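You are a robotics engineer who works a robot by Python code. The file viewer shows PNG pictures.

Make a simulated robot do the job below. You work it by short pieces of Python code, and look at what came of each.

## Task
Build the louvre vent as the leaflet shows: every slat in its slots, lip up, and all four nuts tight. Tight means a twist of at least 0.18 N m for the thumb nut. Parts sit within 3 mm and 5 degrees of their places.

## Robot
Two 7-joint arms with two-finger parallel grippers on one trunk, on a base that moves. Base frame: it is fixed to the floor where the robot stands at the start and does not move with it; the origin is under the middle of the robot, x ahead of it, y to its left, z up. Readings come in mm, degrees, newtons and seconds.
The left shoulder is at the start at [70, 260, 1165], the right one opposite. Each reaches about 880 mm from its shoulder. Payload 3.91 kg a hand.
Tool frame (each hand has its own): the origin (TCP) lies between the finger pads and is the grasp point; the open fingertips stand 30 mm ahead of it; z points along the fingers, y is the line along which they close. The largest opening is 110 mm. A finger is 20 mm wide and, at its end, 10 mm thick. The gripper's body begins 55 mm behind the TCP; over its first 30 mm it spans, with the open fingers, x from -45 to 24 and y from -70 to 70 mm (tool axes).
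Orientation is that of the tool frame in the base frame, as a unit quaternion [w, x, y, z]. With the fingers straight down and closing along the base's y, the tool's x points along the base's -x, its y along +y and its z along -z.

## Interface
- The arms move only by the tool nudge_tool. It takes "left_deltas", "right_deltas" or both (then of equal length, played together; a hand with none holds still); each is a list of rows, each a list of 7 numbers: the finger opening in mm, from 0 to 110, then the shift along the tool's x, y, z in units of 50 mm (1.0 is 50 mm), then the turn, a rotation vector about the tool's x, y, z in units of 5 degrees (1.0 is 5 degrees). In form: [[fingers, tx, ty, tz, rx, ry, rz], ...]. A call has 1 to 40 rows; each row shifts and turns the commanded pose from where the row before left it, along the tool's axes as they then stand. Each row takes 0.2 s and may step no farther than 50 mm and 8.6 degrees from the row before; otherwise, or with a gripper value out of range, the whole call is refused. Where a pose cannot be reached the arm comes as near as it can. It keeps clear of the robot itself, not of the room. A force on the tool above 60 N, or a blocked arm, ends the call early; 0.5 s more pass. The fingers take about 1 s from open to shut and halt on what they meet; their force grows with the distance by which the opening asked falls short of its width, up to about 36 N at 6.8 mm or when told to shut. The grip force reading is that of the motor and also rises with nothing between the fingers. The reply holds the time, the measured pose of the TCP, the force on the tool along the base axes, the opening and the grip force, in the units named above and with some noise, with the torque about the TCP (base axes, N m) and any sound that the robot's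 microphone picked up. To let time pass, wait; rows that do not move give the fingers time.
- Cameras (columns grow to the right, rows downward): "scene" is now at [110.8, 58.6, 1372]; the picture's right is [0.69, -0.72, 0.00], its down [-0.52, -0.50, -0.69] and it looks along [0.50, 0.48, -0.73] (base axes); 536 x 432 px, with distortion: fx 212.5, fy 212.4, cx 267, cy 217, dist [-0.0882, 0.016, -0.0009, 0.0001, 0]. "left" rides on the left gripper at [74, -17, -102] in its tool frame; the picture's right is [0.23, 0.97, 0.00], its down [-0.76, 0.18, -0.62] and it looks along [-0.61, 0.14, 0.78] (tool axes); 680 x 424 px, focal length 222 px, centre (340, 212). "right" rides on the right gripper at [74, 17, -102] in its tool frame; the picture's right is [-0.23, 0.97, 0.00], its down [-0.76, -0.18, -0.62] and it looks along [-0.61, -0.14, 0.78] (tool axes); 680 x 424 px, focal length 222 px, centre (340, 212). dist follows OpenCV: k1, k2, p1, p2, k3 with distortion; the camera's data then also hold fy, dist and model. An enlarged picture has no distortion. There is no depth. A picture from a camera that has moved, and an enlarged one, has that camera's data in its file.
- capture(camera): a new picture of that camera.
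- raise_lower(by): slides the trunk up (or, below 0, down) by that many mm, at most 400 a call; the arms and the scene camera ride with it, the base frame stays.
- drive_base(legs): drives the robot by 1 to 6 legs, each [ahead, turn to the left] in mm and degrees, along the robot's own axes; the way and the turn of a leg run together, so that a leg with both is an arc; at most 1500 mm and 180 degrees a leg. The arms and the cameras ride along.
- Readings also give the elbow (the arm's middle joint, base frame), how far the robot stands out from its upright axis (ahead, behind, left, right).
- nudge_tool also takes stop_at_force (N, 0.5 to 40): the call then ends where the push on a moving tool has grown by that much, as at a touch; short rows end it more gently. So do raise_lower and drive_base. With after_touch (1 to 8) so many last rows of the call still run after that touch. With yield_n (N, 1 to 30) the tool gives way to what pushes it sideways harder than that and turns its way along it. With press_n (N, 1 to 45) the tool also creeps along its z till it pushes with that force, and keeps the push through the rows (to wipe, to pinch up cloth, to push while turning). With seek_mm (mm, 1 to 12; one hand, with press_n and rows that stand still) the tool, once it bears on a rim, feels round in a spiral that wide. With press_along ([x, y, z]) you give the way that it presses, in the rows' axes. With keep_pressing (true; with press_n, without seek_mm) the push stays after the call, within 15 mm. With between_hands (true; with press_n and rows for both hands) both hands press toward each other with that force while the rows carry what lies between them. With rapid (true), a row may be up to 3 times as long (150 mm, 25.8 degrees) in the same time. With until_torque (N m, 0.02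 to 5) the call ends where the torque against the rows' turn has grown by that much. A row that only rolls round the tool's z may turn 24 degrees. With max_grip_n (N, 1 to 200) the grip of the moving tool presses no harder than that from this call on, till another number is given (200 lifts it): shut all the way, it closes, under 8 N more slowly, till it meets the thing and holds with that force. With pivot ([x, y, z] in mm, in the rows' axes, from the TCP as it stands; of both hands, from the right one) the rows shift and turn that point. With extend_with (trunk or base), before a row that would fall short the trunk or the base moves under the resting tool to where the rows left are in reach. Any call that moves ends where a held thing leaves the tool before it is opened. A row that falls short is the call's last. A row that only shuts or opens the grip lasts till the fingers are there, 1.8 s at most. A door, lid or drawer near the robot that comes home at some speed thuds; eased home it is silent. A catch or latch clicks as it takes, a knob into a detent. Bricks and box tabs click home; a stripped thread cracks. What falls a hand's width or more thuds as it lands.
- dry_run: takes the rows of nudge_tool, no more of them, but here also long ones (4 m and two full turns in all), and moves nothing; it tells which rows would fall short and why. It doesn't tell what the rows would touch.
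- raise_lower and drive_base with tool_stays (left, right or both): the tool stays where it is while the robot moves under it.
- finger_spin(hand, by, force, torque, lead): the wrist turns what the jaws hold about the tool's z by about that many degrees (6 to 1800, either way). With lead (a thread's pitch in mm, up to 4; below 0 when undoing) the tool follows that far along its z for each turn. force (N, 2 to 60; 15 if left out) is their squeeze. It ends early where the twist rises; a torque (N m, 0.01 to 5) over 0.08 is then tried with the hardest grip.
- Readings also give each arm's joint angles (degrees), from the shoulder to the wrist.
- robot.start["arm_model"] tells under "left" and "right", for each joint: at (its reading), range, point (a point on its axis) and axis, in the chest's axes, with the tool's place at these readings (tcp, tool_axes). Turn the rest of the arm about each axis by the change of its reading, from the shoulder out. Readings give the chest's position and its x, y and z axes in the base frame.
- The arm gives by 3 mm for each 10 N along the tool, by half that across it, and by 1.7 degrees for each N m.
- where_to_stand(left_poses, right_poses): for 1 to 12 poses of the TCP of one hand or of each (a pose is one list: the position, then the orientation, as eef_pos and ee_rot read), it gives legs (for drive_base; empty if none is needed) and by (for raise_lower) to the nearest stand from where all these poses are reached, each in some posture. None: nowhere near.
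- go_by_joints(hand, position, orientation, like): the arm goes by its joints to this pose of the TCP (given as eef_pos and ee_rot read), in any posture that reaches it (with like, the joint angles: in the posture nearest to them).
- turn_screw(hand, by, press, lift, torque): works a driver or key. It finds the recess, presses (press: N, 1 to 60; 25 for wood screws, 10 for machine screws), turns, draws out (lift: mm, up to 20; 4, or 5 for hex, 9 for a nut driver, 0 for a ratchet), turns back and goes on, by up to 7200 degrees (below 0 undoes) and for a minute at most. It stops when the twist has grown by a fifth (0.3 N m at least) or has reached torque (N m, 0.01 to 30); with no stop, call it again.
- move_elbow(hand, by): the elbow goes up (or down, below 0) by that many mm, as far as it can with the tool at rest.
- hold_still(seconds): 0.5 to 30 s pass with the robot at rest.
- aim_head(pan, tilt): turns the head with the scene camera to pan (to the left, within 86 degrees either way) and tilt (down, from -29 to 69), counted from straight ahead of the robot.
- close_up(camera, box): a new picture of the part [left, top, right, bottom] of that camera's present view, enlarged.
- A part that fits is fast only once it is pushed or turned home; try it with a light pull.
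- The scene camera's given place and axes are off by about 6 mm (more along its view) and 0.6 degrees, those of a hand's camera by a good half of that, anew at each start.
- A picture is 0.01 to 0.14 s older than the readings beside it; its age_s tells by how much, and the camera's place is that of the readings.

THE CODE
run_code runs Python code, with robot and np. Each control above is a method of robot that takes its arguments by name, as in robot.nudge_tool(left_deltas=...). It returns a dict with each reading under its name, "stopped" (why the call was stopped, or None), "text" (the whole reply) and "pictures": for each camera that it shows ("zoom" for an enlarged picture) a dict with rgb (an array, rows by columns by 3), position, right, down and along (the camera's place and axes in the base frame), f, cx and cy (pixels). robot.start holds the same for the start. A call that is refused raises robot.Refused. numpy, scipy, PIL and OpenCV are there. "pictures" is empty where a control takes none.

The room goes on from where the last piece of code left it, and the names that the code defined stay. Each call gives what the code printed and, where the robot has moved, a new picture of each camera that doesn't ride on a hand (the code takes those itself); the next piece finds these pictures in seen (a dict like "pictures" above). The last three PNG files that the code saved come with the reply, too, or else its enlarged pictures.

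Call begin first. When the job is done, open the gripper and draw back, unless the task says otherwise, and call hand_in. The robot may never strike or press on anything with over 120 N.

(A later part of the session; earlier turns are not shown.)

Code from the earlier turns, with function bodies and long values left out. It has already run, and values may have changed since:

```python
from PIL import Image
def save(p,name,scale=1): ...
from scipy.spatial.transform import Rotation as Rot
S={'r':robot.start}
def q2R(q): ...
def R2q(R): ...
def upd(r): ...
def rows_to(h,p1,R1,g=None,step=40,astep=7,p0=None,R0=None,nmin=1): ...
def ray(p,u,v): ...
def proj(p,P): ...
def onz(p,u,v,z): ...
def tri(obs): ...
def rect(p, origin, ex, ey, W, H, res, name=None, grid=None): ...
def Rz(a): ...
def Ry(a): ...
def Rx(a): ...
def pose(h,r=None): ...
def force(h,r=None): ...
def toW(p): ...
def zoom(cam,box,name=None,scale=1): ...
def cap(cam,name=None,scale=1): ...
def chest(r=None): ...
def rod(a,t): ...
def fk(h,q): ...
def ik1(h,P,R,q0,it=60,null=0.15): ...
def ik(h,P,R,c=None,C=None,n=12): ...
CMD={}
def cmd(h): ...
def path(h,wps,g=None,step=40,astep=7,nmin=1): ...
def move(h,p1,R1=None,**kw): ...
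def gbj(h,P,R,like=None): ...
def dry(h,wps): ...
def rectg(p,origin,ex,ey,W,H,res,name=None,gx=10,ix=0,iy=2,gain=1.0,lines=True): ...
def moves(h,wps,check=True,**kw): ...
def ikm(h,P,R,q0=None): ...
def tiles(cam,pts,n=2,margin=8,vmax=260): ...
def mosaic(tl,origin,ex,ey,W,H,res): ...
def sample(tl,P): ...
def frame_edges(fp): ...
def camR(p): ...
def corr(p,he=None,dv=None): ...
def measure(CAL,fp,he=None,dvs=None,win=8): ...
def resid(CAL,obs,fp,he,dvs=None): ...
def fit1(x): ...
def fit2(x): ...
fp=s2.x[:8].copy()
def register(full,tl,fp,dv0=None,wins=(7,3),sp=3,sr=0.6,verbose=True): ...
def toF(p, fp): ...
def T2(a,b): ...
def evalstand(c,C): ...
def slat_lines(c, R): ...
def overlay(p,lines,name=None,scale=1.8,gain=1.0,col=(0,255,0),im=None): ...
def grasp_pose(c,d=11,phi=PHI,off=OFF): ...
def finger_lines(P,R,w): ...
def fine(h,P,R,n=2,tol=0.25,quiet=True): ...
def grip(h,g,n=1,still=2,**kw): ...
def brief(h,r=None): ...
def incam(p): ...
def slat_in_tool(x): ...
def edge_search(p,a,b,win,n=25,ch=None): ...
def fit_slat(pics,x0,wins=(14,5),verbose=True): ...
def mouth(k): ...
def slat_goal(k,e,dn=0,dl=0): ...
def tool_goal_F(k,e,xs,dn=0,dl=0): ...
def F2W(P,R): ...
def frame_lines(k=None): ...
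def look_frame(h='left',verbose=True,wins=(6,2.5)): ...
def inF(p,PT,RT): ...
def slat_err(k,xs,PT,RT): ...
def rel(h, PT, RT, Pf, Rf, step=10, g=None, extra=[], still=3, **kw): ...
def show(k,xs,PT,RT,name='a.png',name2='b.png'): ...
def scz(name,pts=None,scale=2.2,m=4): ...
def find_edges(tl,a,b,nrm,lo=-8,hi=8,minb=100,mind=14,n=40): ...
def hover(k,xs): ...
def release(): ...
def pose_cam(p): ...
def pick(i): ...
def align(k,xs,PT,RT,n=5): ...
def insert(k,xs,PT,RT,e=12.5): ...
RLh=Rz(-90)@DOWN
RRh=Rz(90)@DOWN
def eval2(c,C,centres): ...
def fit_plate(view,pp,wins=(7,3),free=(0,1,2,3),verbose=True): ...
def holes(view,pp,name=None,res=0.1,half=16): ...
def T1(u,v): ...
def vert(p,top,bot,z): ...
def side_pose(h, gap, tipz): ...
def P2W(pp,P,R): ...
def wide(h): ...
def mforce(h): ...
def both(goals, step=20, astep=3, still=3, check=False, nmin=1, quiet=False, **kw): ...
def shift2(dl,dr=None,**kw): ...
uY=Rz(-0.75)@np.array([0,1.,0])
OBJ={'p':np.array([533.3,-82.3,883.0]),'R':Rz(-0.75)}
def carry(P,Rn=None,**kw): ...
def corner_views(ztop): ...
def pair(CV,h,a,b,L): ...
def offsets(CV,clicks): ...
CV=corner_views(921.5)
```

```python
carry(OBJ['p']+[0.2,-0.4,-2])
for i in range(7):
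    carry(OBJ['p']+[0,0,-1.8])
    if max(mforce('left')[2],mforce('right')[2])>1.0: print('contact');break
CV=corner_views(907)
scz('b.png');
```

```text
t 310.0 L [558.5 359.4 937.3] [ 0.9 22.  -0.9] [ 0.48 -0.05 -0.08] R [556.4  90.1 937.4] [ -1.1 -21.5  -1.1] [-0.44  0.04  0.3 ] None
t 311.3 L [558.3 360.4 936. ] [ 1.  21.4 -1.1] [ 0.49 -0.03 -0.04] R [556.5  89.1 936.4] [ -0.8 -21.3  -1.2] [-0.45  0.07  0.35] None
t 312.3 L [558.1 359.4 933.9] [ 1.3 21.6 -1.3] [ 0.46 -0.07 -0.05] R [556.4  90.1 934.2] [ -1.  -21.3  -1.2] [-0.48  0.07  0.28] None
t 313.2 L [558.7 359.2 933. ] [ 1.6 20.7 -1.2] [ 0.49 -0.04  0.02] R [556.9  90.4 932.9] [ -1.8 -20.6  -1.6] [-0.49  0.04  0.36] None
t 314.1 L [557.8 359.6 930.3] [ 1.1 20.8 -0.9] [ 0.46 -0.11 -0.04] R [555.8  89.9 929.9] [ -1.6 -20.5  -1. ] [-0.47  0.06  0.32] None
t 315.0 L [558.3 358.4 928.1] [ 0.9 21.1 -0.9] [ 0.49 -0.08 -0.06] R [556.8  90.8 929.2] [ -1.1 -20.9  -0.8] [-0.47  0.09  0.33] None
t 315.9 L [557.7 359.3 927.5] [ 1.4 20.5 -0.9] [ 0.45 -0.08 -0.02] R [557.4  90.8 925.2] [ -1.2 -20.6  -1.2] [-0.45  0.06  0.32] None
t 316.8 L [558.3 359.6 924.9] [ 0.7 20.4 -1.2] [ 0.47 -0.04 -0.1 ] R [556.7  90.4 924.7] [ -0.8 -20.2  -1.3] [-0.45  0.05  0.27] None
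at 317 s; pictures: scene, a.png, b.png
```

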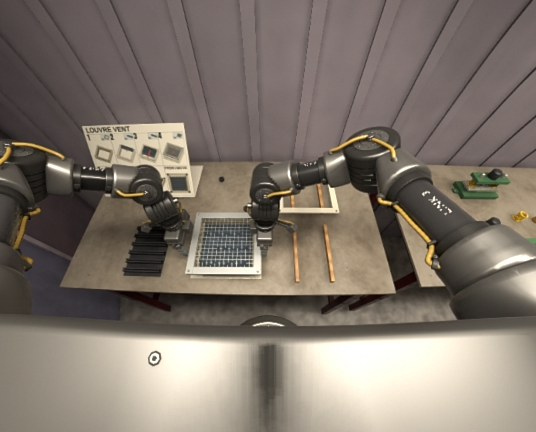

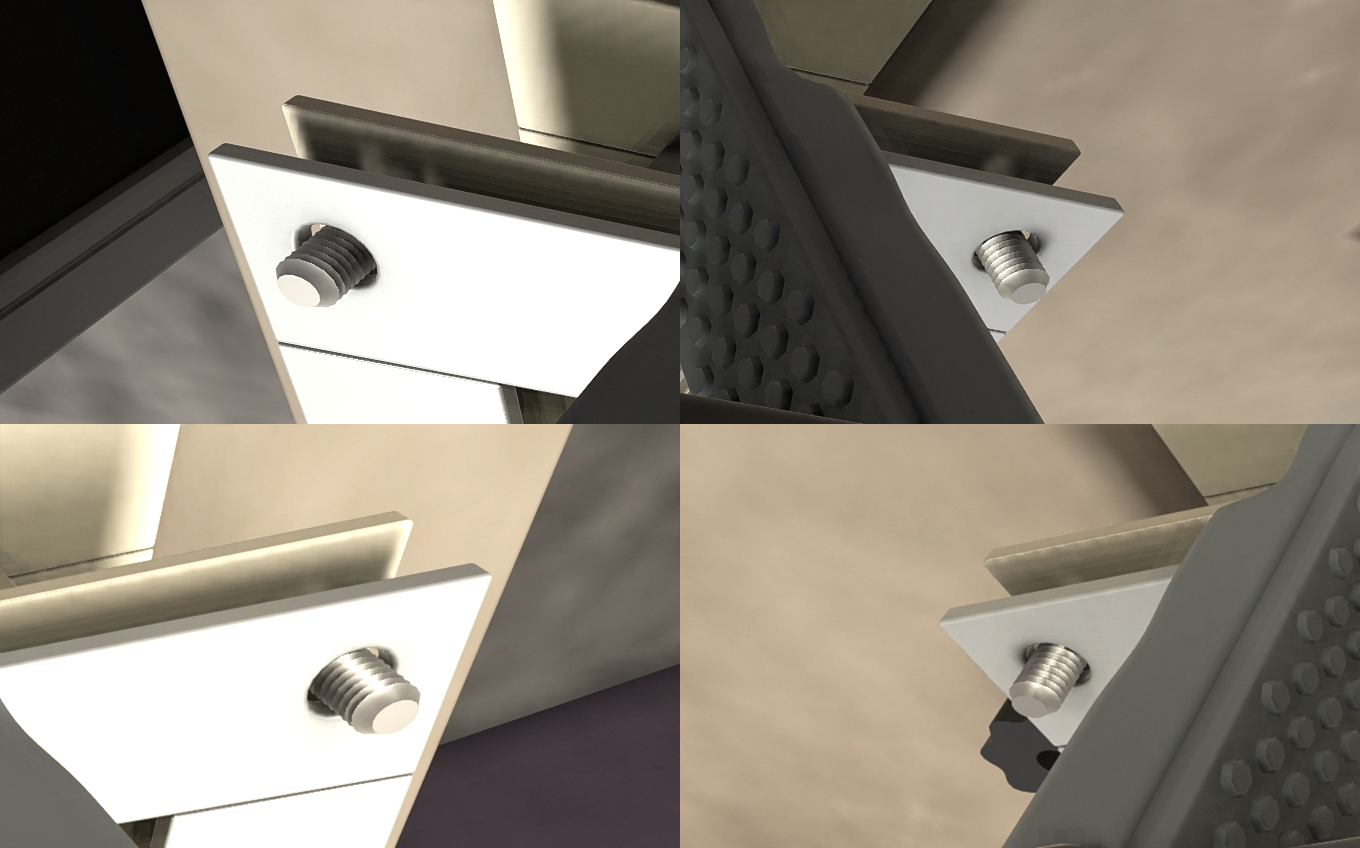

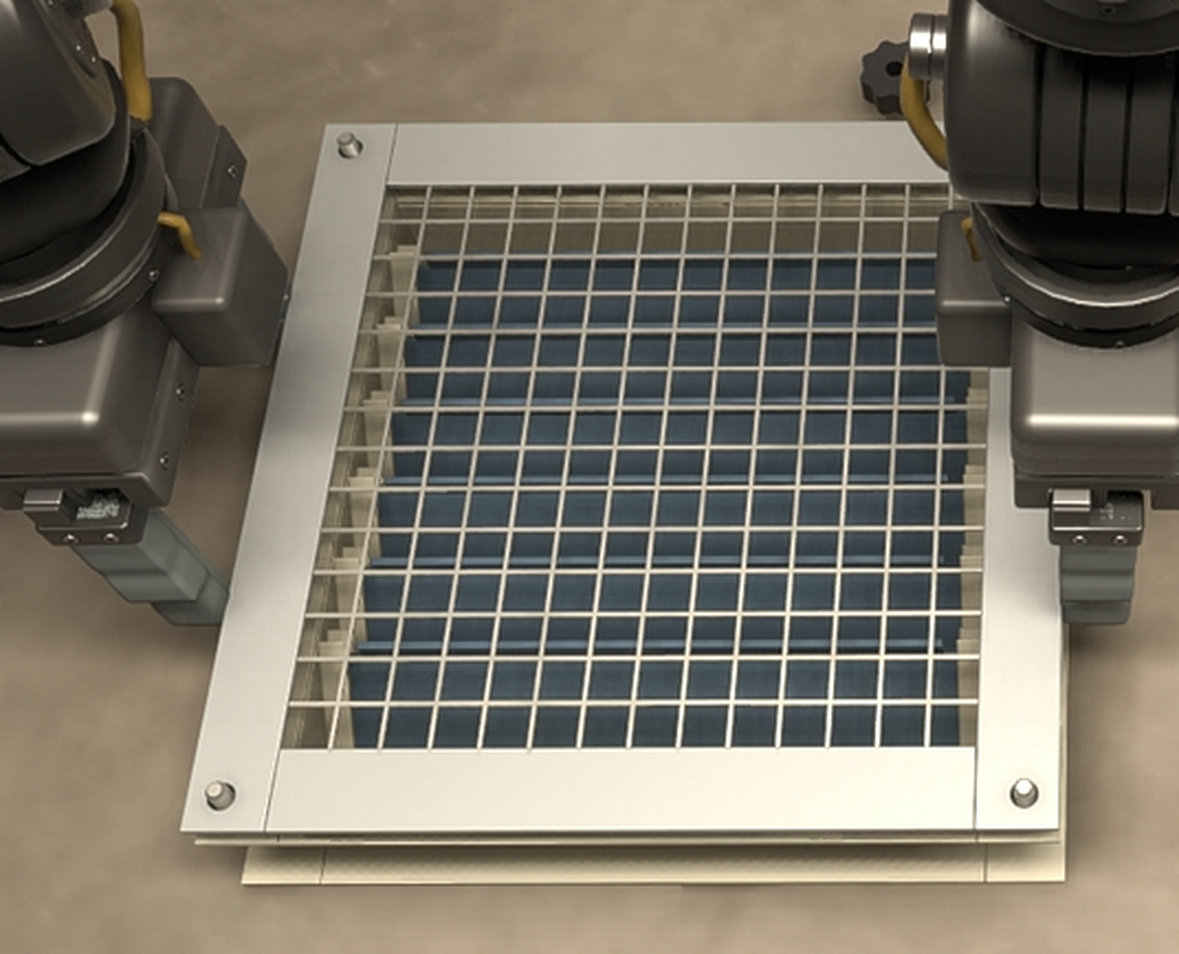

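```python
for i in range(6):
    carry(OBJ['p']+[0,0,-1.5])
    if max(mforce('left')[2],mforce('right')[2])>0.8: print('contact');break
shift2(8*uY,-8*uY,step=1.5)
shift2(5*uY,-5*uY,step=1)
shift2(10*uY,-10*uY,step=4)
CV=corner_views(900)
shift2(np.array([0,10,70.]),np.array([0,-10,70.]),step=15)
scz('b.png');
```

```text
t 317.7 L [558.4 359.5 924.7] [ 1.2 21.9  1.5] [ 0.45 -0.05 -0.1 ] R [556.7  90.3 924.3] [ -1.3 -21.6   1.9] [-0.44  0.03  0.21] None
contact
t 319.6 L [557.7 360.6 924.8] [-0.3  4.9  0.5] [ 0.13 -0.08 -0.07] R [556.   89.3 924.2] [-0.4 -4.7 -1.4] [-0.1  -0.03  0.1 ] None
t 321.3 L [559.1 363.8 925.7] [ 0.2 -0.1  0.2] [-0.01  0.   -0.01] R [557.5  86.3 925.4] [ 0.3  0.2 -0.2] [ 0.03 -0.01 -0.03] None
t 322.6 L [558.4 373.9 924.8] [-0.  -0.2  0.2] [ 0.01 -0.02  0.03] R [556.6  77.  925.2] [0.  0.2 0.1] [ 0.03 -0.01 -0.02] None
t 324.3 L [559.9 384.2 994.6] [0.5 0.2 0.3] [ 0.    0.   -0.02] R [556.1  66.4 995.1] [ 0.1 -0.   0. ] [ 0.01 -0.03 -0.01] None
at 324 s; pictures: scene, a.png, b.png
```

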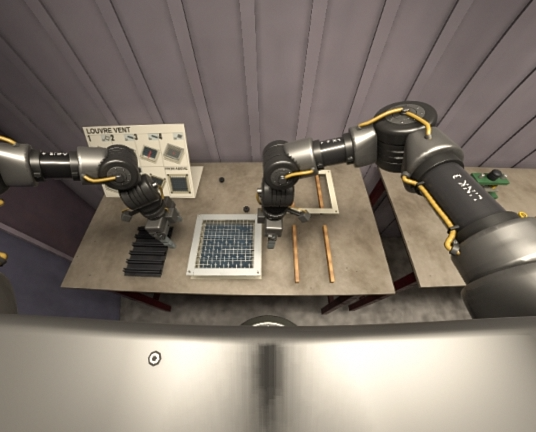

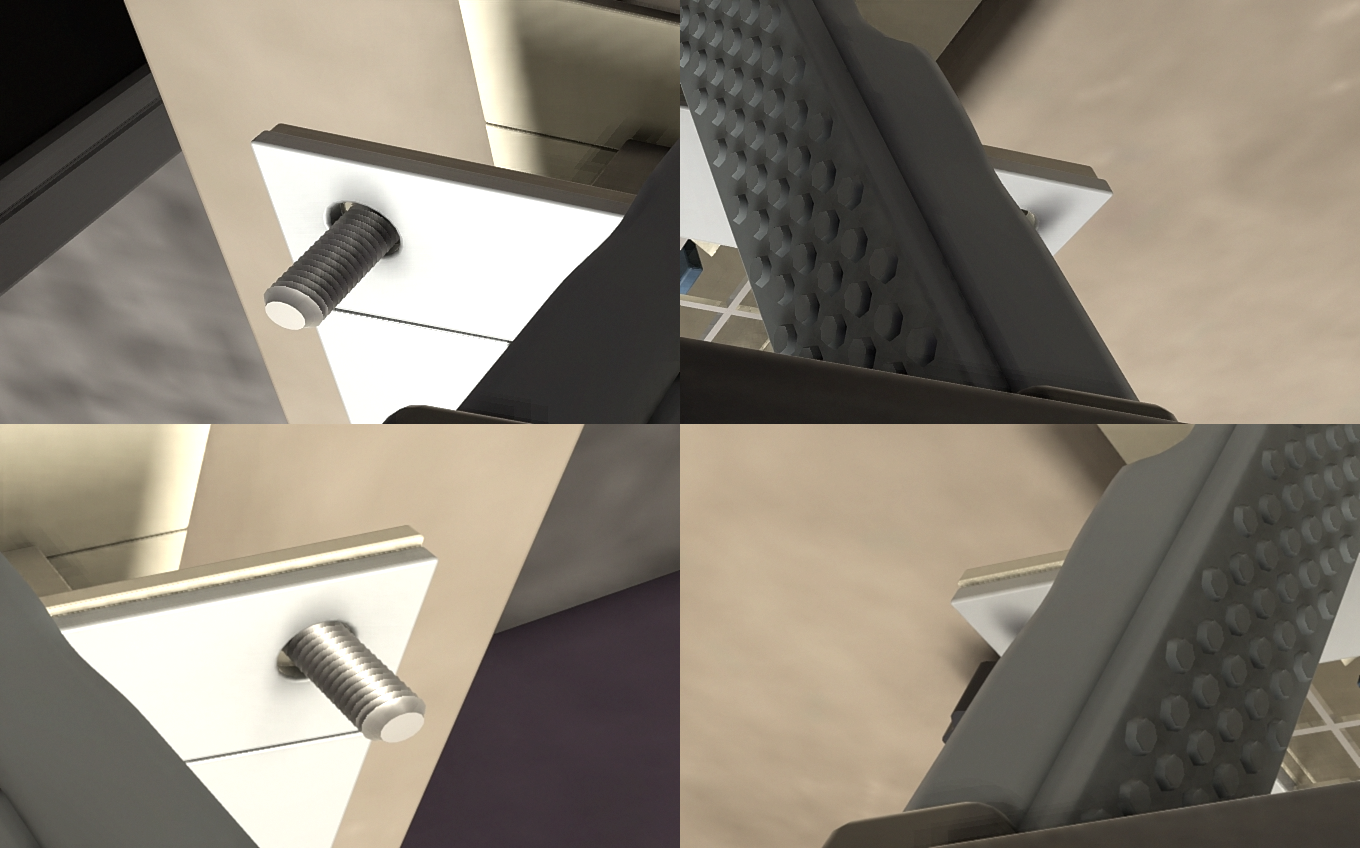

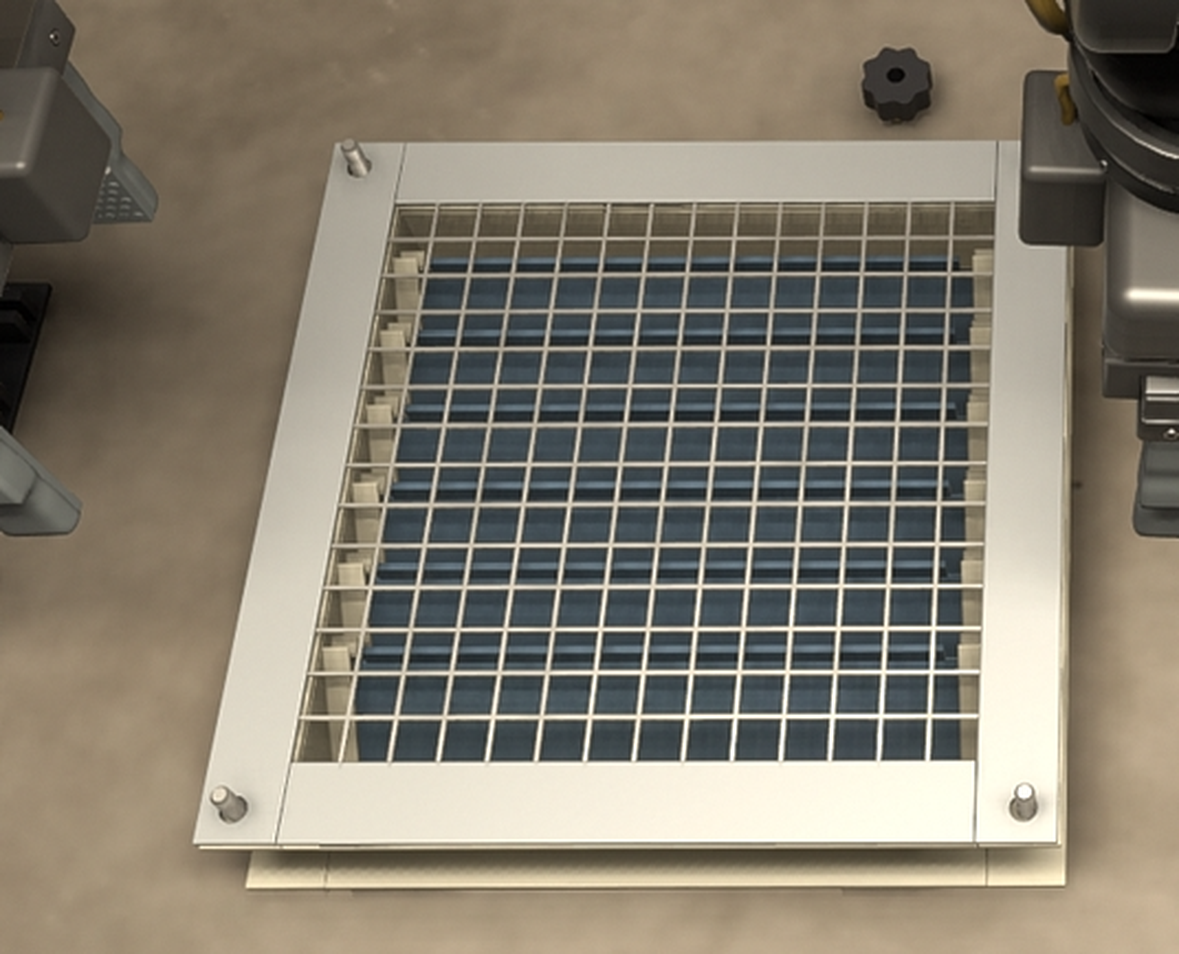

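```python
def eval3(c,C,centres):
    mg=[]
    for P in centres:
        for h,sg in [('left',1),('right',-1)]:
            R=side_pose(h,0,0)[1]
            q,err,m,pts=ik1(h,C.T@(np.array(P)+[0,sg*135,0]-c),C.T@R,[70,35,-110,90,-60,0,60],it=35)
            mg.append(round(m) if err<2 else -round(err))
    return mg
cen=[[792,-85,885],[792,-85,965],[540,224,965],[540,224,925]]
res=[]
for cx_ in [170,200,230]:
  for cy_ in [20,50,80]:
   for hd in [0,-8]:
    for cz in [1300,1350,1400]:
     c=np.array([cx_,cy_,cz]);m=eval3(c,Rz(hd),cen);res.append((min(m),cx_,cy_,hd,cz,m))
for x in sorted(res,key=lambda x:-x[0])[:12]:print(x)
print(chest())
```

```text
(13, 230, 50, 0, 1400, [13, 21, 16, 19, 14, 14, 20, 14])
(12, 170, 20, 0, 1300, [14, 17, 15, 16, 13, 12, 15, 12])
(12, 200, 80, -8, 1400, [17, 22, 17, 17, 12, 13, 19, 14])
(11, 200, 20, 0, 1350, [16, 19, 16, 17, 13, 11, 17, 11])
(10, 170, 80, -8, 1350, [15, 23, 16, 15, 10, 13, 15, 14])
(10, 200, 20, 0, 1400, [10, 20, 16, 18, 18, 12, 21, 13])
(10, 200, 50, 0, 1350, [10, 19, 15, 17, 11, 15, 17, 15])
(10, 230, 20, 0, 1400, [18, 21, 17, 19, 15, 10, 21, 11])
(9, 170, 50, -8, 1350, [17, 23, 16, 15, 11, 9, 17, 9])
(9, 200, 50, -8, 1400, [19, 21, 17, 17, 13, 9, 20, 10])
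(8, 170, 20, 0, 1350, [8, 18, 15, 17, 15, 12, 18, 13])
(8, 230, 20, 0, 1350, [17, 20, 17, 18, 8, 9, 14, 10])
(array([ 113.23,   80.42, 1394.7 ]), array([[ 1.  ,  0.01,  0.  ],
       [-0.01,  1.  ,  0.  ],
       [-0.  , -0.  ,  1.  ]]))
at 324 s; pictures: none, as the robot has not moved
```

```python
both({'left':[([520,300,1060],RLh)],'right':[([540,-50,1060],RRh)]},step=30,check=True)
r=upd(robot.drive_base(legs=[[0,-17],[117,0],[0,17.3]]));CMD.clear();print(chest())
upd(robot.hold_still(seconds=0.5))
def resync(h):
    pc,Rc=pose_cam(cap(h));pe,Re=pose(h);CMD[h]=(0.65*pc+0.35*pe,Rot.from_matrix([Rc,Rc,Re]).mean().as_matrix())
resync('left');resync('right')
CP={'left':np.r_[812.5,-84.5,873.5,-0.9,fp[4:]],'right':np.r_[811,-87.5,872.5,-0.9,fp[4:]]}
SH=np.array([-20,0,0.])
def side2(h,gap,tipz,pp): 
    P,R=side_pose(h,gap,tipz);return P2W(pp,P+SH,R)
both({h:[side2(h,-45,140,CP[h])] for h in CP},step=30,check=True)
for h,n in (('left','a.png'),('right','b.png')):
    v=tiles(h,[[680,-220,873],[680,50,873],[945,-220,873],[945,50,873]]);CP[h]=fit_plate(v,CP[h]);save(v[0],n,1.5)
```

```text
t 326.5 L [ 517.4  300.1 1057.6] [-0.1  0.2  0. ] [ 0.   -0.01 -0.01] R [ 539.5  -48.  1060.2] [ 0.1 -0.1 -0.2] [-0.02 -0.   -0.04] None
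(array([ 222.13,   45.21, 1411.8 ]), array([[ 1.  ,  0.01, -0.  ],
       [-0.01,  1.  ,  0.  ],
       [ 0.  , -0.  ,  1.  ]]))
t 333.8 L [ 793.7    4.6 1041.2] [ 0.5 -0.1  0.3] [ 0.02 -0.03 -0.03] R [ 791.1 -176.5 1041.7] [ 0.5 -0.   0. ] [-0.02  0.01 -0.02] None
left plate [812.3  -87.   875.88  -0.85] edges [(0, 25), (1, 18), (2, 40), (3, 34), (4, 31), (5, 29), (6, 40), (7, 37)] rms 0.07
right plate [812.4  -89.24 873.57  -0.71] edges [(0, 26), (1, 20), (2, 36), (3, 37), (4, 30), (5, 30), (6, 35), (7, 40)] rms 0.09
at 334 s; pictures: scene, a.png, b.png
```

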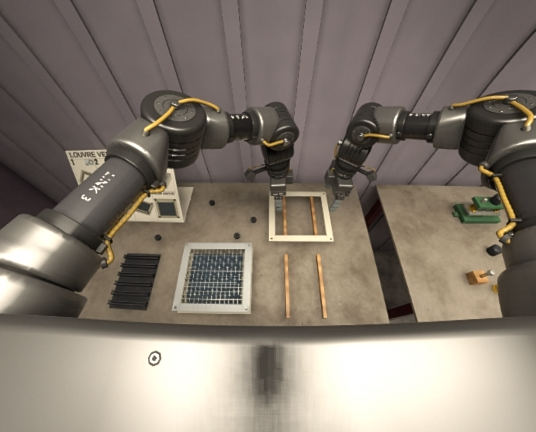

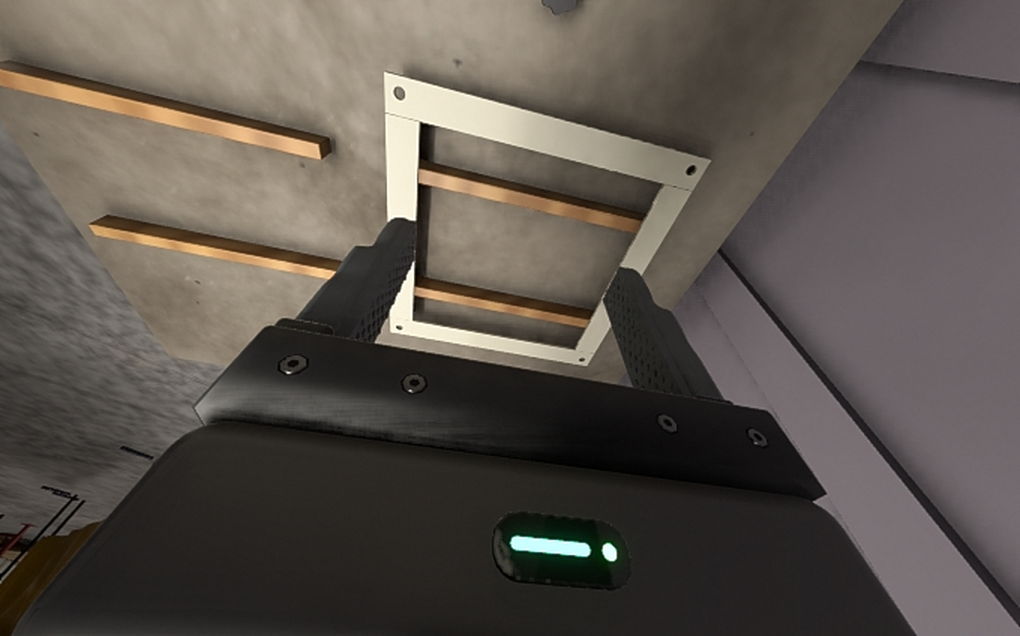

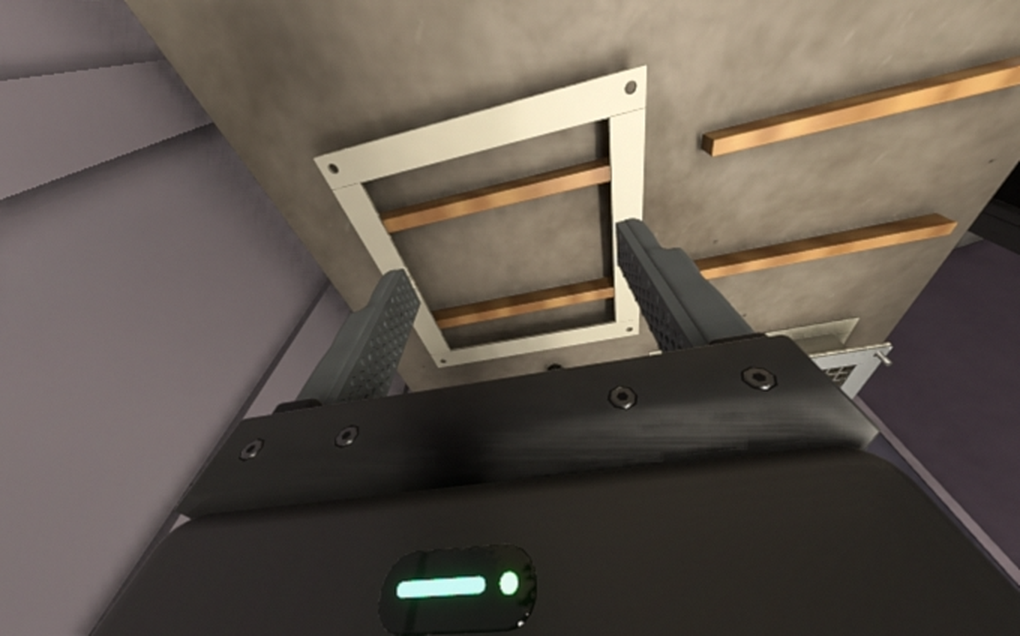

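```python
CP['left'][:4]=[812.3,-86,873.2,-0.8];CP['right'][:4]=[812.4,-89.5,872.6,-0.8]
both({h:[side2(h,7,50,CP[h])] for h in CP},step=25,check=True)
for h in CP:
    print(h,CMD[h][0]-pose_cam(cap(h))[0],CMD[h][0]-pose(h)[0]);resync(h)
both({h:[side2(h,7,-9.5,CP[h])] for h in CP},step=10,check=True,stop_at_force=4)
if S['r']['stopped']: raise RuntimeError('touch')
shift2(-4*uY,4*uY,step=2)
for i in range(14):
    shift2(-1*uY,1*uY)
    if min(mforce('left')@uY,-mforce('right')@uY)>8: break
ims=[np.asarray(zoom(h,[120,60,560,280])['rgb']) for h in ('left','right')]
Image.fromarray(np.vstack(ims).astype(np.uint8)).save('a.png')
```

```text
t 335.6 L [793.2  54.6 952.1] [ 0.2  0.3 -0.3] [-0.01  0.04  0.02] R [ 792.2 -230.5  952. ] [ 0.2 -0.   0.3] [-0.01  0.04 -0.03] None
left [-0.28  1.41  0.24] [1.08 1.26 0.35]
right [-1.74 -0.6   0.53] [-1.73 -0.2  -0.15]
t 338.8 L [794.   56.8 893. ] [ 0.   0.1 -0.1] [ 0.   -0.04  0.01] R [ 790.2 -231.2  892.3] [0.1 0.3 0.3] [ 0.01 -0.    0.02] None
t 340.0 L [793.9  52.3 892.3] [ 0.2  0.  -0.2] [ 0.04 -0.01  0.  ] R [ 789.7 -226.2  894.9] [-0.3  0.   0. ] [-0.03 -0.01 -0.03] None
t 340.9 L [794.3  51.9 891.9] [-0.   0.1 -0.1] [0.02 0.01 0.04] R [ 790.4 -225.5  893.5] [ 0.4 -0.   0.2] [0.01 0.02 0.03] None
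t 341.8 L [792.8  50.1 891.9] [0.  0.2 0.2] [ 0.01 -0.02  0.01] R [ 791.3 -224.3  893.6] [ 0.1  0.2 -0.2] [ 0.01  0.   -0.02] None
t 342.7 L [793.6  49.3 892.5] [ 0.1 -0.5 -0.1] [ 0.01 -0.    0.02] R [ 790.8 -222.9  892.9] [ 0.   0.  -0.1] [ 0.02  0.01 -0.03] None
t 343.6 L [794.7  48.4 893.4] [-0.1 -0.1 -0. ] [-0.01 -0.02  0.  ] R [ 790.  -223.3  892.6] [-0.  -0.5 -0. ] [-0.03  0.   -0.02] None
t 344.5 L [794.4  48.1 893.4] [0.2 2.6 0.2] [ 0.06  0.01 -0.04] R [ 789.8 -222.4  892.9] [-0.2 -2.2  0.3] [-0.02 -0.   -0.01] None
t 345.4 L [794.3  48.  893.4] [-0.5  5.   1.1] [ 0.08 -0.02 -0.1 ] R [ 789.8 -222.4  893. ] [ 0.1 -4.5  0.6] [-0.1  -0.03  0.04] None
t 346.3 L [794.4  48.  893.5] [-0.8  7.4  1.1] [ 0.15 -0.01 -0.07] R [ 789.9 -222.3  893. ] [ 0.  -5.8  0.8] [-0.13  0.05  0.07] None
t 347.2 L [794.8  48.7 892.8] [-1.1  9.9  3.5] [ 0.15  0.05 -0.14] R [ 789.8 -222.2  893. ] [ 0.9 -7.9  0.2] [-0.19  0.01  0.06] None
t 348.1 L [794.9  48.6 892.9] [-1.  11.6  1.4] [ 0.27  0.01 -0.15] R [ 789.8 -222.2  893.1] [-0.1 -9.9  0.6] [-0.23  0.04  0.11] None
at 348 s; pictures: scene, a.png
```

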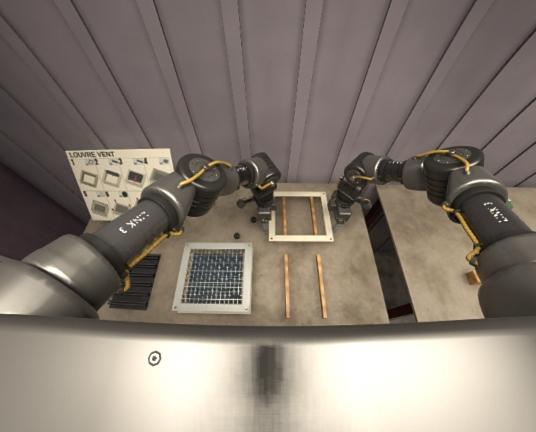

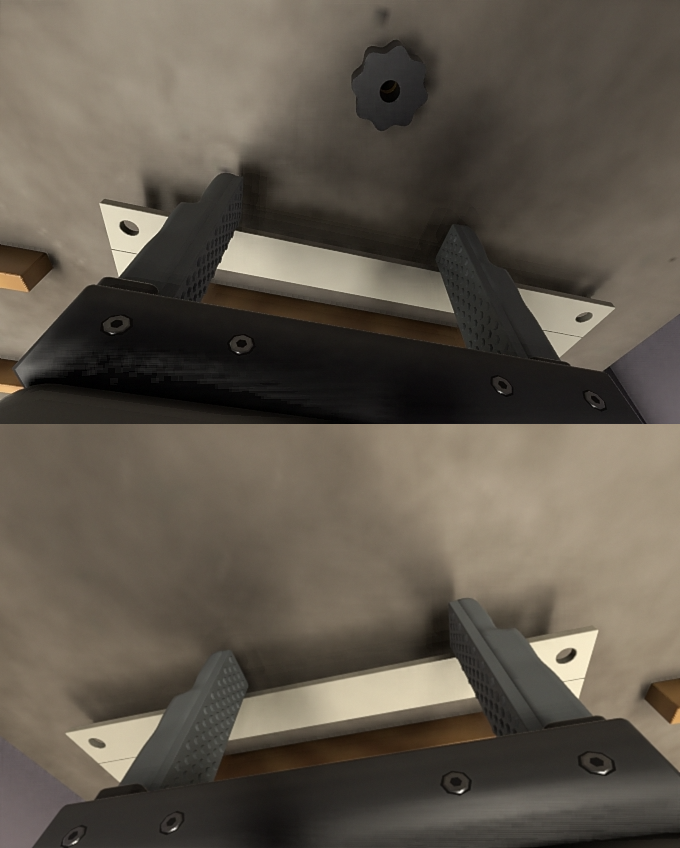

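```python
OBJ={'p':np.array([812.3,-87.0,873.0]),'R':Rz(-0.8)}
rows={}
for h in ('left','right'):
    wps=[]
    for P,yaw in [([812.3,-87,945],-0.8),([685,68,945],-0.4),([558,224,945],-0.1),([558,224,905],-0.1)]:
        dR=Rz(yaw)@OBJ['R'].T;wps.append((np.array(P)+dR@(CMD[h][0]-OBJ['p']),dR@CMD[h][1]))
    p0,R0=CMD[h];rows[h]=[]
    for (p1,R1),n in zip(wps,(3,8,8,2)): rows[h]+=rows_to(h,p1,R1,p0=p0,R0=R0,step=1e9,nmin=n);p0,R0=p1,R1
t=robot.dry_run(left_deltas=rows['left'],right_deltas=rows['right'])['text'];print(t)
assert 'every row is in reach' in t
for i in range(8):
    shift2(-1*uY,1*uY)
    if min(mforce('left')@uY,-mforce('right')@uY)>19: break
carry(OBJ['p']+[0,0,12],step=3,still=5)
ims=[np.asarray(zoom(h,[120,60,560,280])['rgb']) for h in ('left','right')]
Image.fromarray(np.vstack(ims).astype(np.uint8)).save('a.png')
```

```text
every row is in reach
t 349.0 L [795.   48.4 892.9] [-1.1 13.2  1.6] [ 0.33  0.01 -0.2 ] R [ 789.8 -222.2  893.1] [  0.6 -11.7   0.9] [-0.23 -0.    0.11] None
t 349.9 L [795.2  48.2 892.9] [-1.2 14.6  1.2] [ 0.35  0.02 -0.22] R [ 789.7 -222.3  893.1] [  0.2 -13.6   2.8] [-0.29  0.09  0.1 ] None
t 350.8 L [793.9  48.1 891.3] [-1.7 16.8  1.8] [ 0.35  0.03 -0.29] R [ 789.7 -222.3  893.1] [  0.5 -15.7   2.8] [-0.34  0.01  0.08] None
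t 351.7 L [793.9  48.  891.4] [ 0.3 17.4  1.8] [ 0.37  0.11 -0.27] R [ 789.8 -222.2  893.2] [  0.4 -16.6   3.5] [-0.31  0.02  0.12] None
t 352.6 L [794.   47.9 891.4] [-2.6 20.6  4.9] [ 0.4   0.12 -0.35] R [ 789.6 -222.1  893.2] [  1.2 -18.8   2.6] [-0.44  0.04  0.1 ] None
t 353.5 L [794.   47.9 891.4] [-0.7 22.3  3.7] [ 0.49  0.15 -0.33] R [ 789.6 -222.1  893.2] [  0.7 -20.5   3. ] [-0.43  0.01  0.13] None
t 355.4 L [794.8  47.3 903.5] [-0.5 21.4 -3.2] [ 0.54  0.02 -0.36] R [ 789.4 -222.6  902.6] [  0.3 -21.5  -3.2] [-0.54  0.09  0.08] None
at 355 s; pictures: scene, a.png
```

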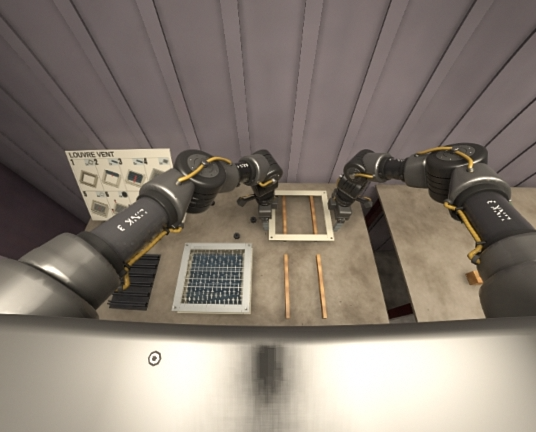

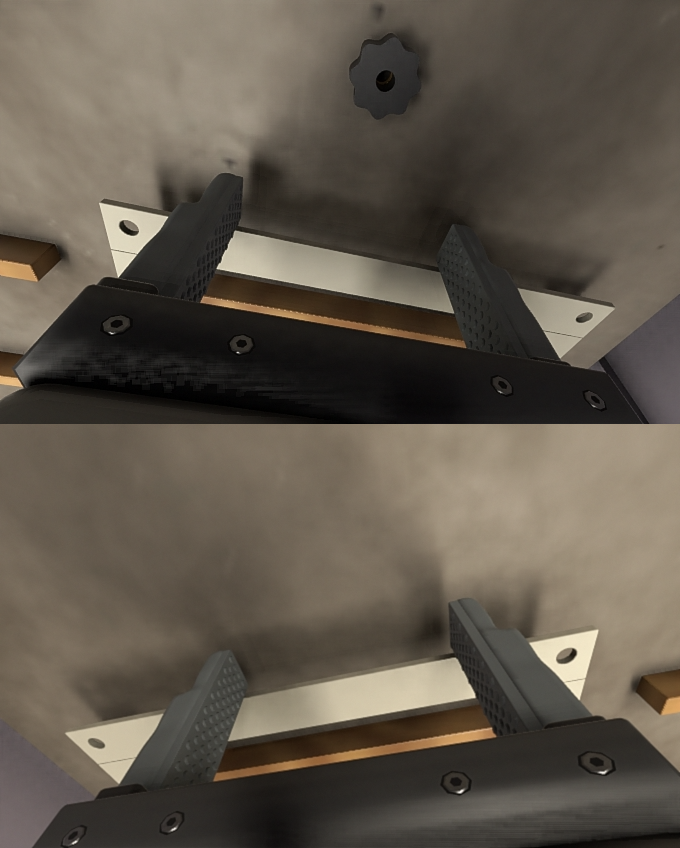

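```python
def carry(P,Rn=None,**kw):
    P=np.array(P,float);Rn=OBJ['R'] if Rn is None else Rn;dR=Rn@OBJ['R'].T
    g={h:[(P+dR@(CMD[h][0]-OBJ['p']),dR@CMD[h][1])] for h in ('left','right')}
    r=both(g,**kw);OBJ['p']=P;OBJ['R']=Rn
    sq=(mforce('left')[1]-mforce('right')[1])/2
    if r['stopped'] or sq<15: raise RuntimeError('squeeze %.1f'%sq)
    if sq<23: shift2(-1*uY,1*uY)
    if sq>33: shift2(1*uY,-1*uY)
    return r
shift2(-2.5*uY,2.5*uY,step=1)
carry([812.3,-87,945],step=8,check=True)
for t in (0.25,0.5,0.75,1):
    carry(np.array([812.3,-87,945])*(1-t)+t*np.array([558,224,945]),Rz(-0.8+0.65*t),step=9,check=True)
brief('left');brief('right')
CV=corner_views(945)
scz('b.png');
```

```text
t 356.7 L [795.2  47.5 902. ] [-0.9 24.9 -3.6] [ 0.6   0.04 -0.46] R [ 789.7 -222.8  902.8] [  1.  -25.   -3.4] [-0.64  0.09  0.1 ] None
t 359.0 L [795.1  47.5 960.7] [-1.5 26.7 -3.3] [ 0.63  0.01 -0.52] R [ 790.5 -221.5  962.1] [  1.  -26.3  -3. ] [-0.63  0.16  0.05] None
t 362.4 L [731.3 125.6 960.3] [-0.1 27.1 -3.4] [ 0.68  0.1  -0.34] R [ 727.1 -143.3  962.8] [ -0.3 -26.9  -3.2] [-0.68  0.01  0.17] None
t 365.4 L [665.3 201.9 960.5] [ 0.9 29.8 -3.3] [ 0.7   0.07 -0.09] R [664.  -68.1 962.2] [ -0.9 -28.7  -3. ] [-0.73  0.06  0.42] None
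t 368.5 L [602.4 279.8 960. ] [ 2.  32.7 -3.5] [0.79 0.12 0.19] R [602.6   9.6 963.2] [ -2.6 -32.8  -2.4] [-0.81  0.02  0.39] None
t 371.6 L [536.3 357.3 958.2] [ 2.8 35.4 -3.9] [0.87 0.11 0.4 ] R [538.8  89.3 961.3] [ -3.6 -35.5  -2.7] [-0.86  0.01  0.4 ] None
t 372.5 L [536.1 357.5 958.3] [ 2.3 32.7 -3.4] [0.8  0.06 0.34] R [539.3  88.9 962.7] [ -2.7 -32.5  -3.2] [-0.76  0.03  0.39] None
left t 372.5 p [536.1 357.5 958.3] z [-0.0, -0.033, -0.999] y [1.0, 0.008, -0.0] F [ 2.7 31.7 -4.5] M [0.8  0.06 0.34] w 90.0 gf 0.6 stop None q [76, 51, -123, 127, -55, -32, 69] meanF [ 2.3 32.7 -3.4]
right t 372.5 p [539.3  88.9 962.7] z [0.001, 0.024, -1.0] y [-1.0, -0.008, -0.001] F [ -2.  -33.3  -3.1] M [-0.76  0.03  0.39] w 89.9 gf 0.0 stop None q [73, -11, -112, 100, -73, -21, 110] meanF [ -2.7 -32.5  -3.2]
at 373 s; pictures: scene, a.png, b.png
```

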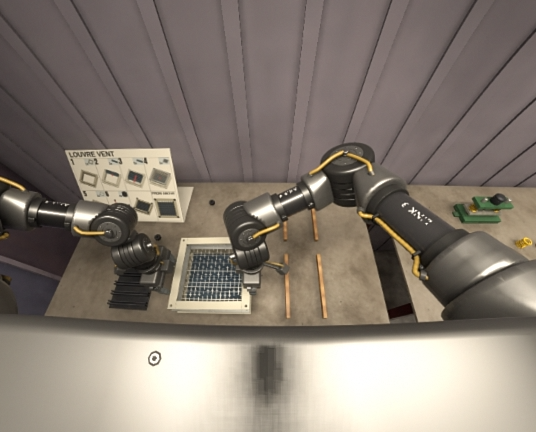

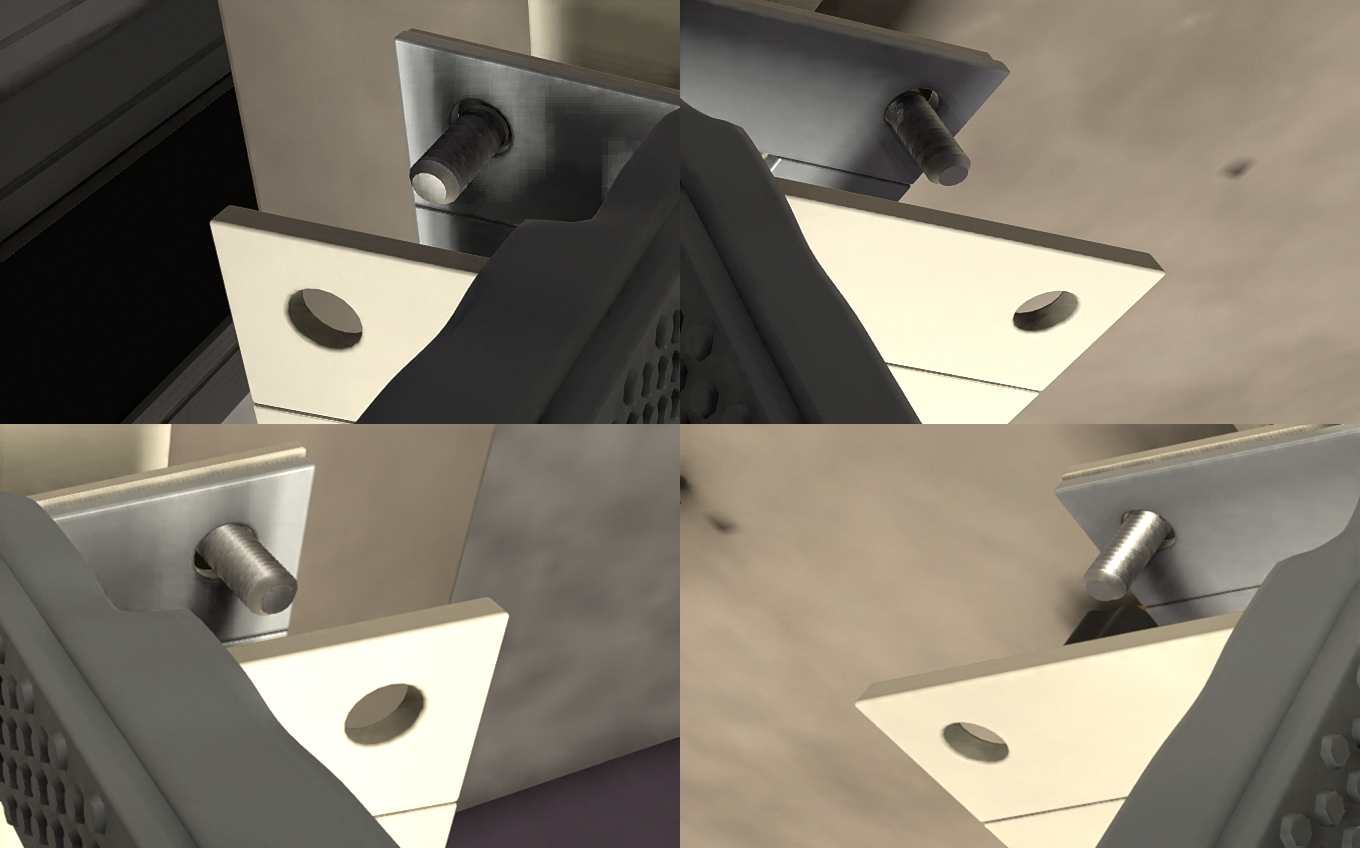

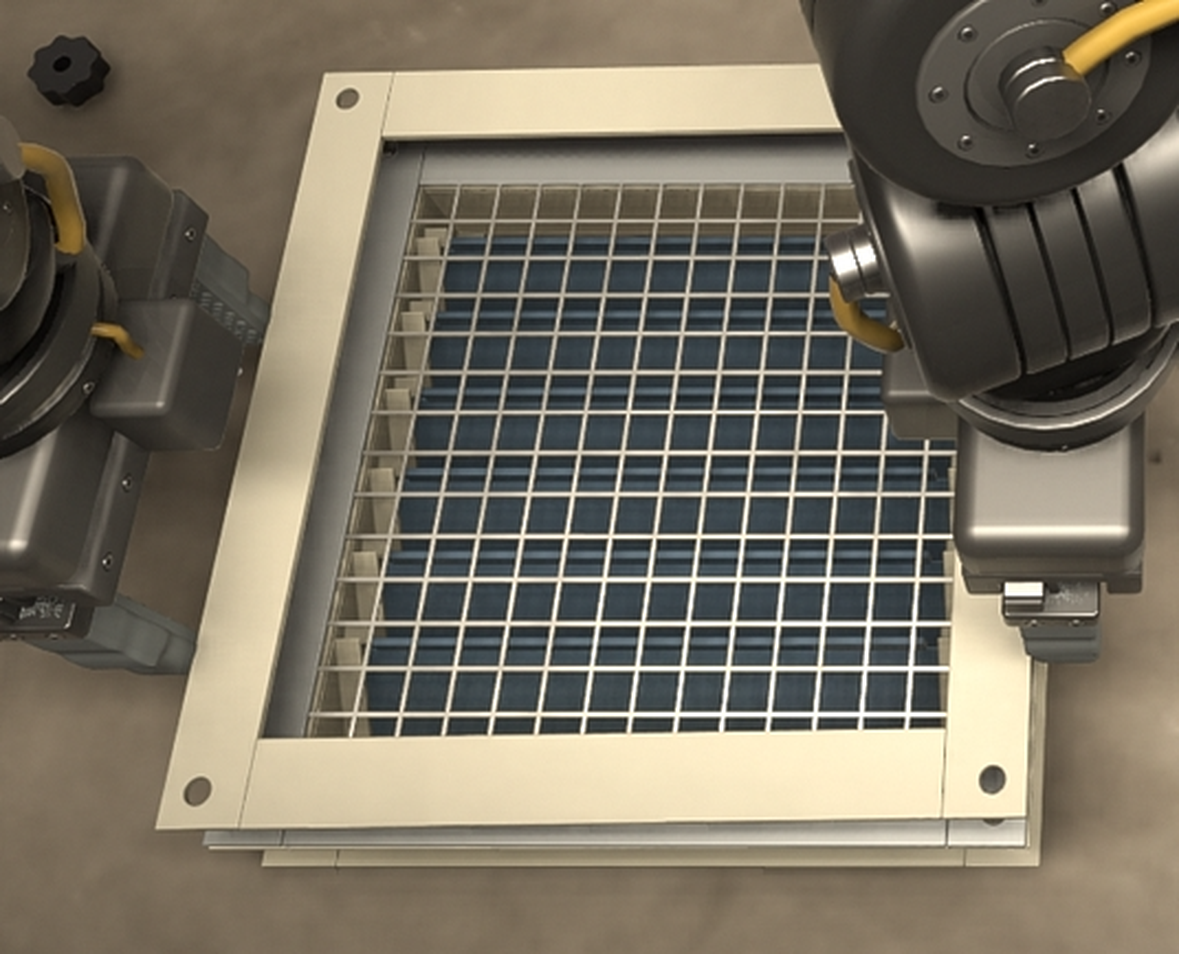

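```python
offsets(CV,{'left':{'fc':[(395,39),(1009,70)],'st':[(429,187),(953,176)],'mc':[(210,221),(1165,272)],'ho':[(325,319),(1046,311)]},
            'right':{'fc':[(315,465),(1055,491)],'st':[(278,598),(1102,589)],'mc':[(509,615),(855,703)],'ho':[(385,714),(976,742)]}})
```

```text
left fc [440.8  349.38 897.27 677.   349.08 897.27]
left mc [440.11 346.43 939.01 676.3  348.35 939.01]
left st [450.14 339.06 912.72 666.94 338.61 912.72]
left ho [449.95 336.88 939.16 666.74 338.49 939.16]
    mc - fc [-0.69 -2.95 41.74 -0.7  -0.72 41.74]
    ho - st [-0.19 -2.18 26.44 -0.19 -0.12 26.44]
right fc [438.26 101.44 897.17 674.46 100.41 897.17]
right mc [440.64  97.81 942.16 676.83  99.85 942.16]
right st [447.87 110.11 912.2  664.67 109.48 912.2 ]
right ho [450.26 107.38 941.96 667.05 109.51 941.96]
    mc - fc [ 2.37 -3.62 44.98  2.37 -0.56 44.98]
    ho - st [ 2.39 -2.73 29.76  2.38  0.03 29.76]
at 373 s; pictures: none, as the robot has not moved
```

```python
shift2(np.array([0,1.5,1.7]),np.array([0,-1.5,-1.7]),step=1)
carry(OBJ['p']+[-1.1,1.25,-19],Rz(-0.64)@OBJ['R'],step=4,still=4)
CV=corner_views(921)
```

```text
t 373.8 L [536.6 358.7 960. ] [ 2.  28.8 -3.1] [0.74 0.02 0.25] R [538.5  88.6 961.8] [ -2.3 -28.8  -2.9] [-0.7   0.14  0.41] None
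t 375.7 L [537.9 359.4 941. ] [ 2.  27.2 -3.1] [0.62 0.1  0.22] R [536.2  89.1 942.9] [ -2.1 -27.2  -3.3] [-0.7   0.02  0.36] None
at 376 s; pictures: scene, a.png
```

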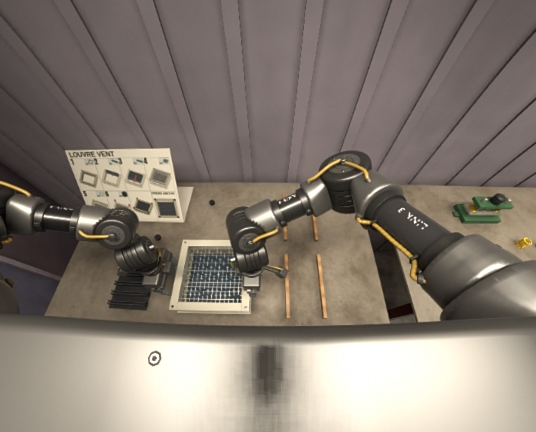

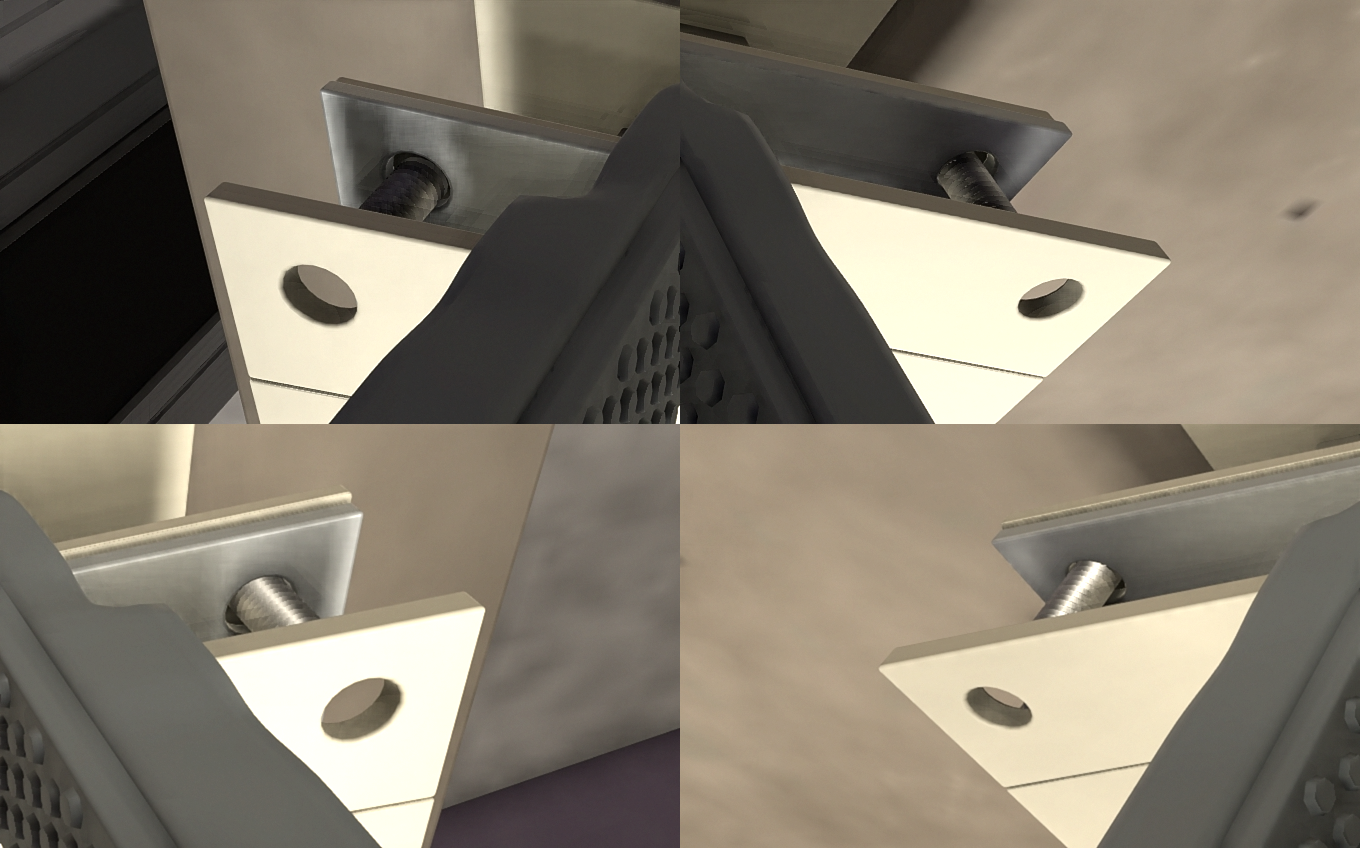

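```python
offsets(CV,{'left':{'fc':[(321,91),(1072,133)],'mc':[(204,198),(1171,261)]},
            'right':{'fc':[(363,513),(992,544)],'mc':[(485,608),(878,669)]}})
```

```text
left fc [440.89 350.22 898.92 677.09 349.38 898.92]
left mc [440.69 349.74 923.47 676.89 348.91 923.47]
    mc - fc [-0.2  -0.47 24.55 -0.2  -0.47 24.55]
right fc [439.42 101.44 897.12 675.62 100.47 897.12]
right mc [440.09 100.03 921.58 676.29 100.15 921.58]
    mc - fc [ 0.67 -1.41 24.46  0.67 -0.32 24.46]
at 376 s; pictures: none, as the robot has not moved
```

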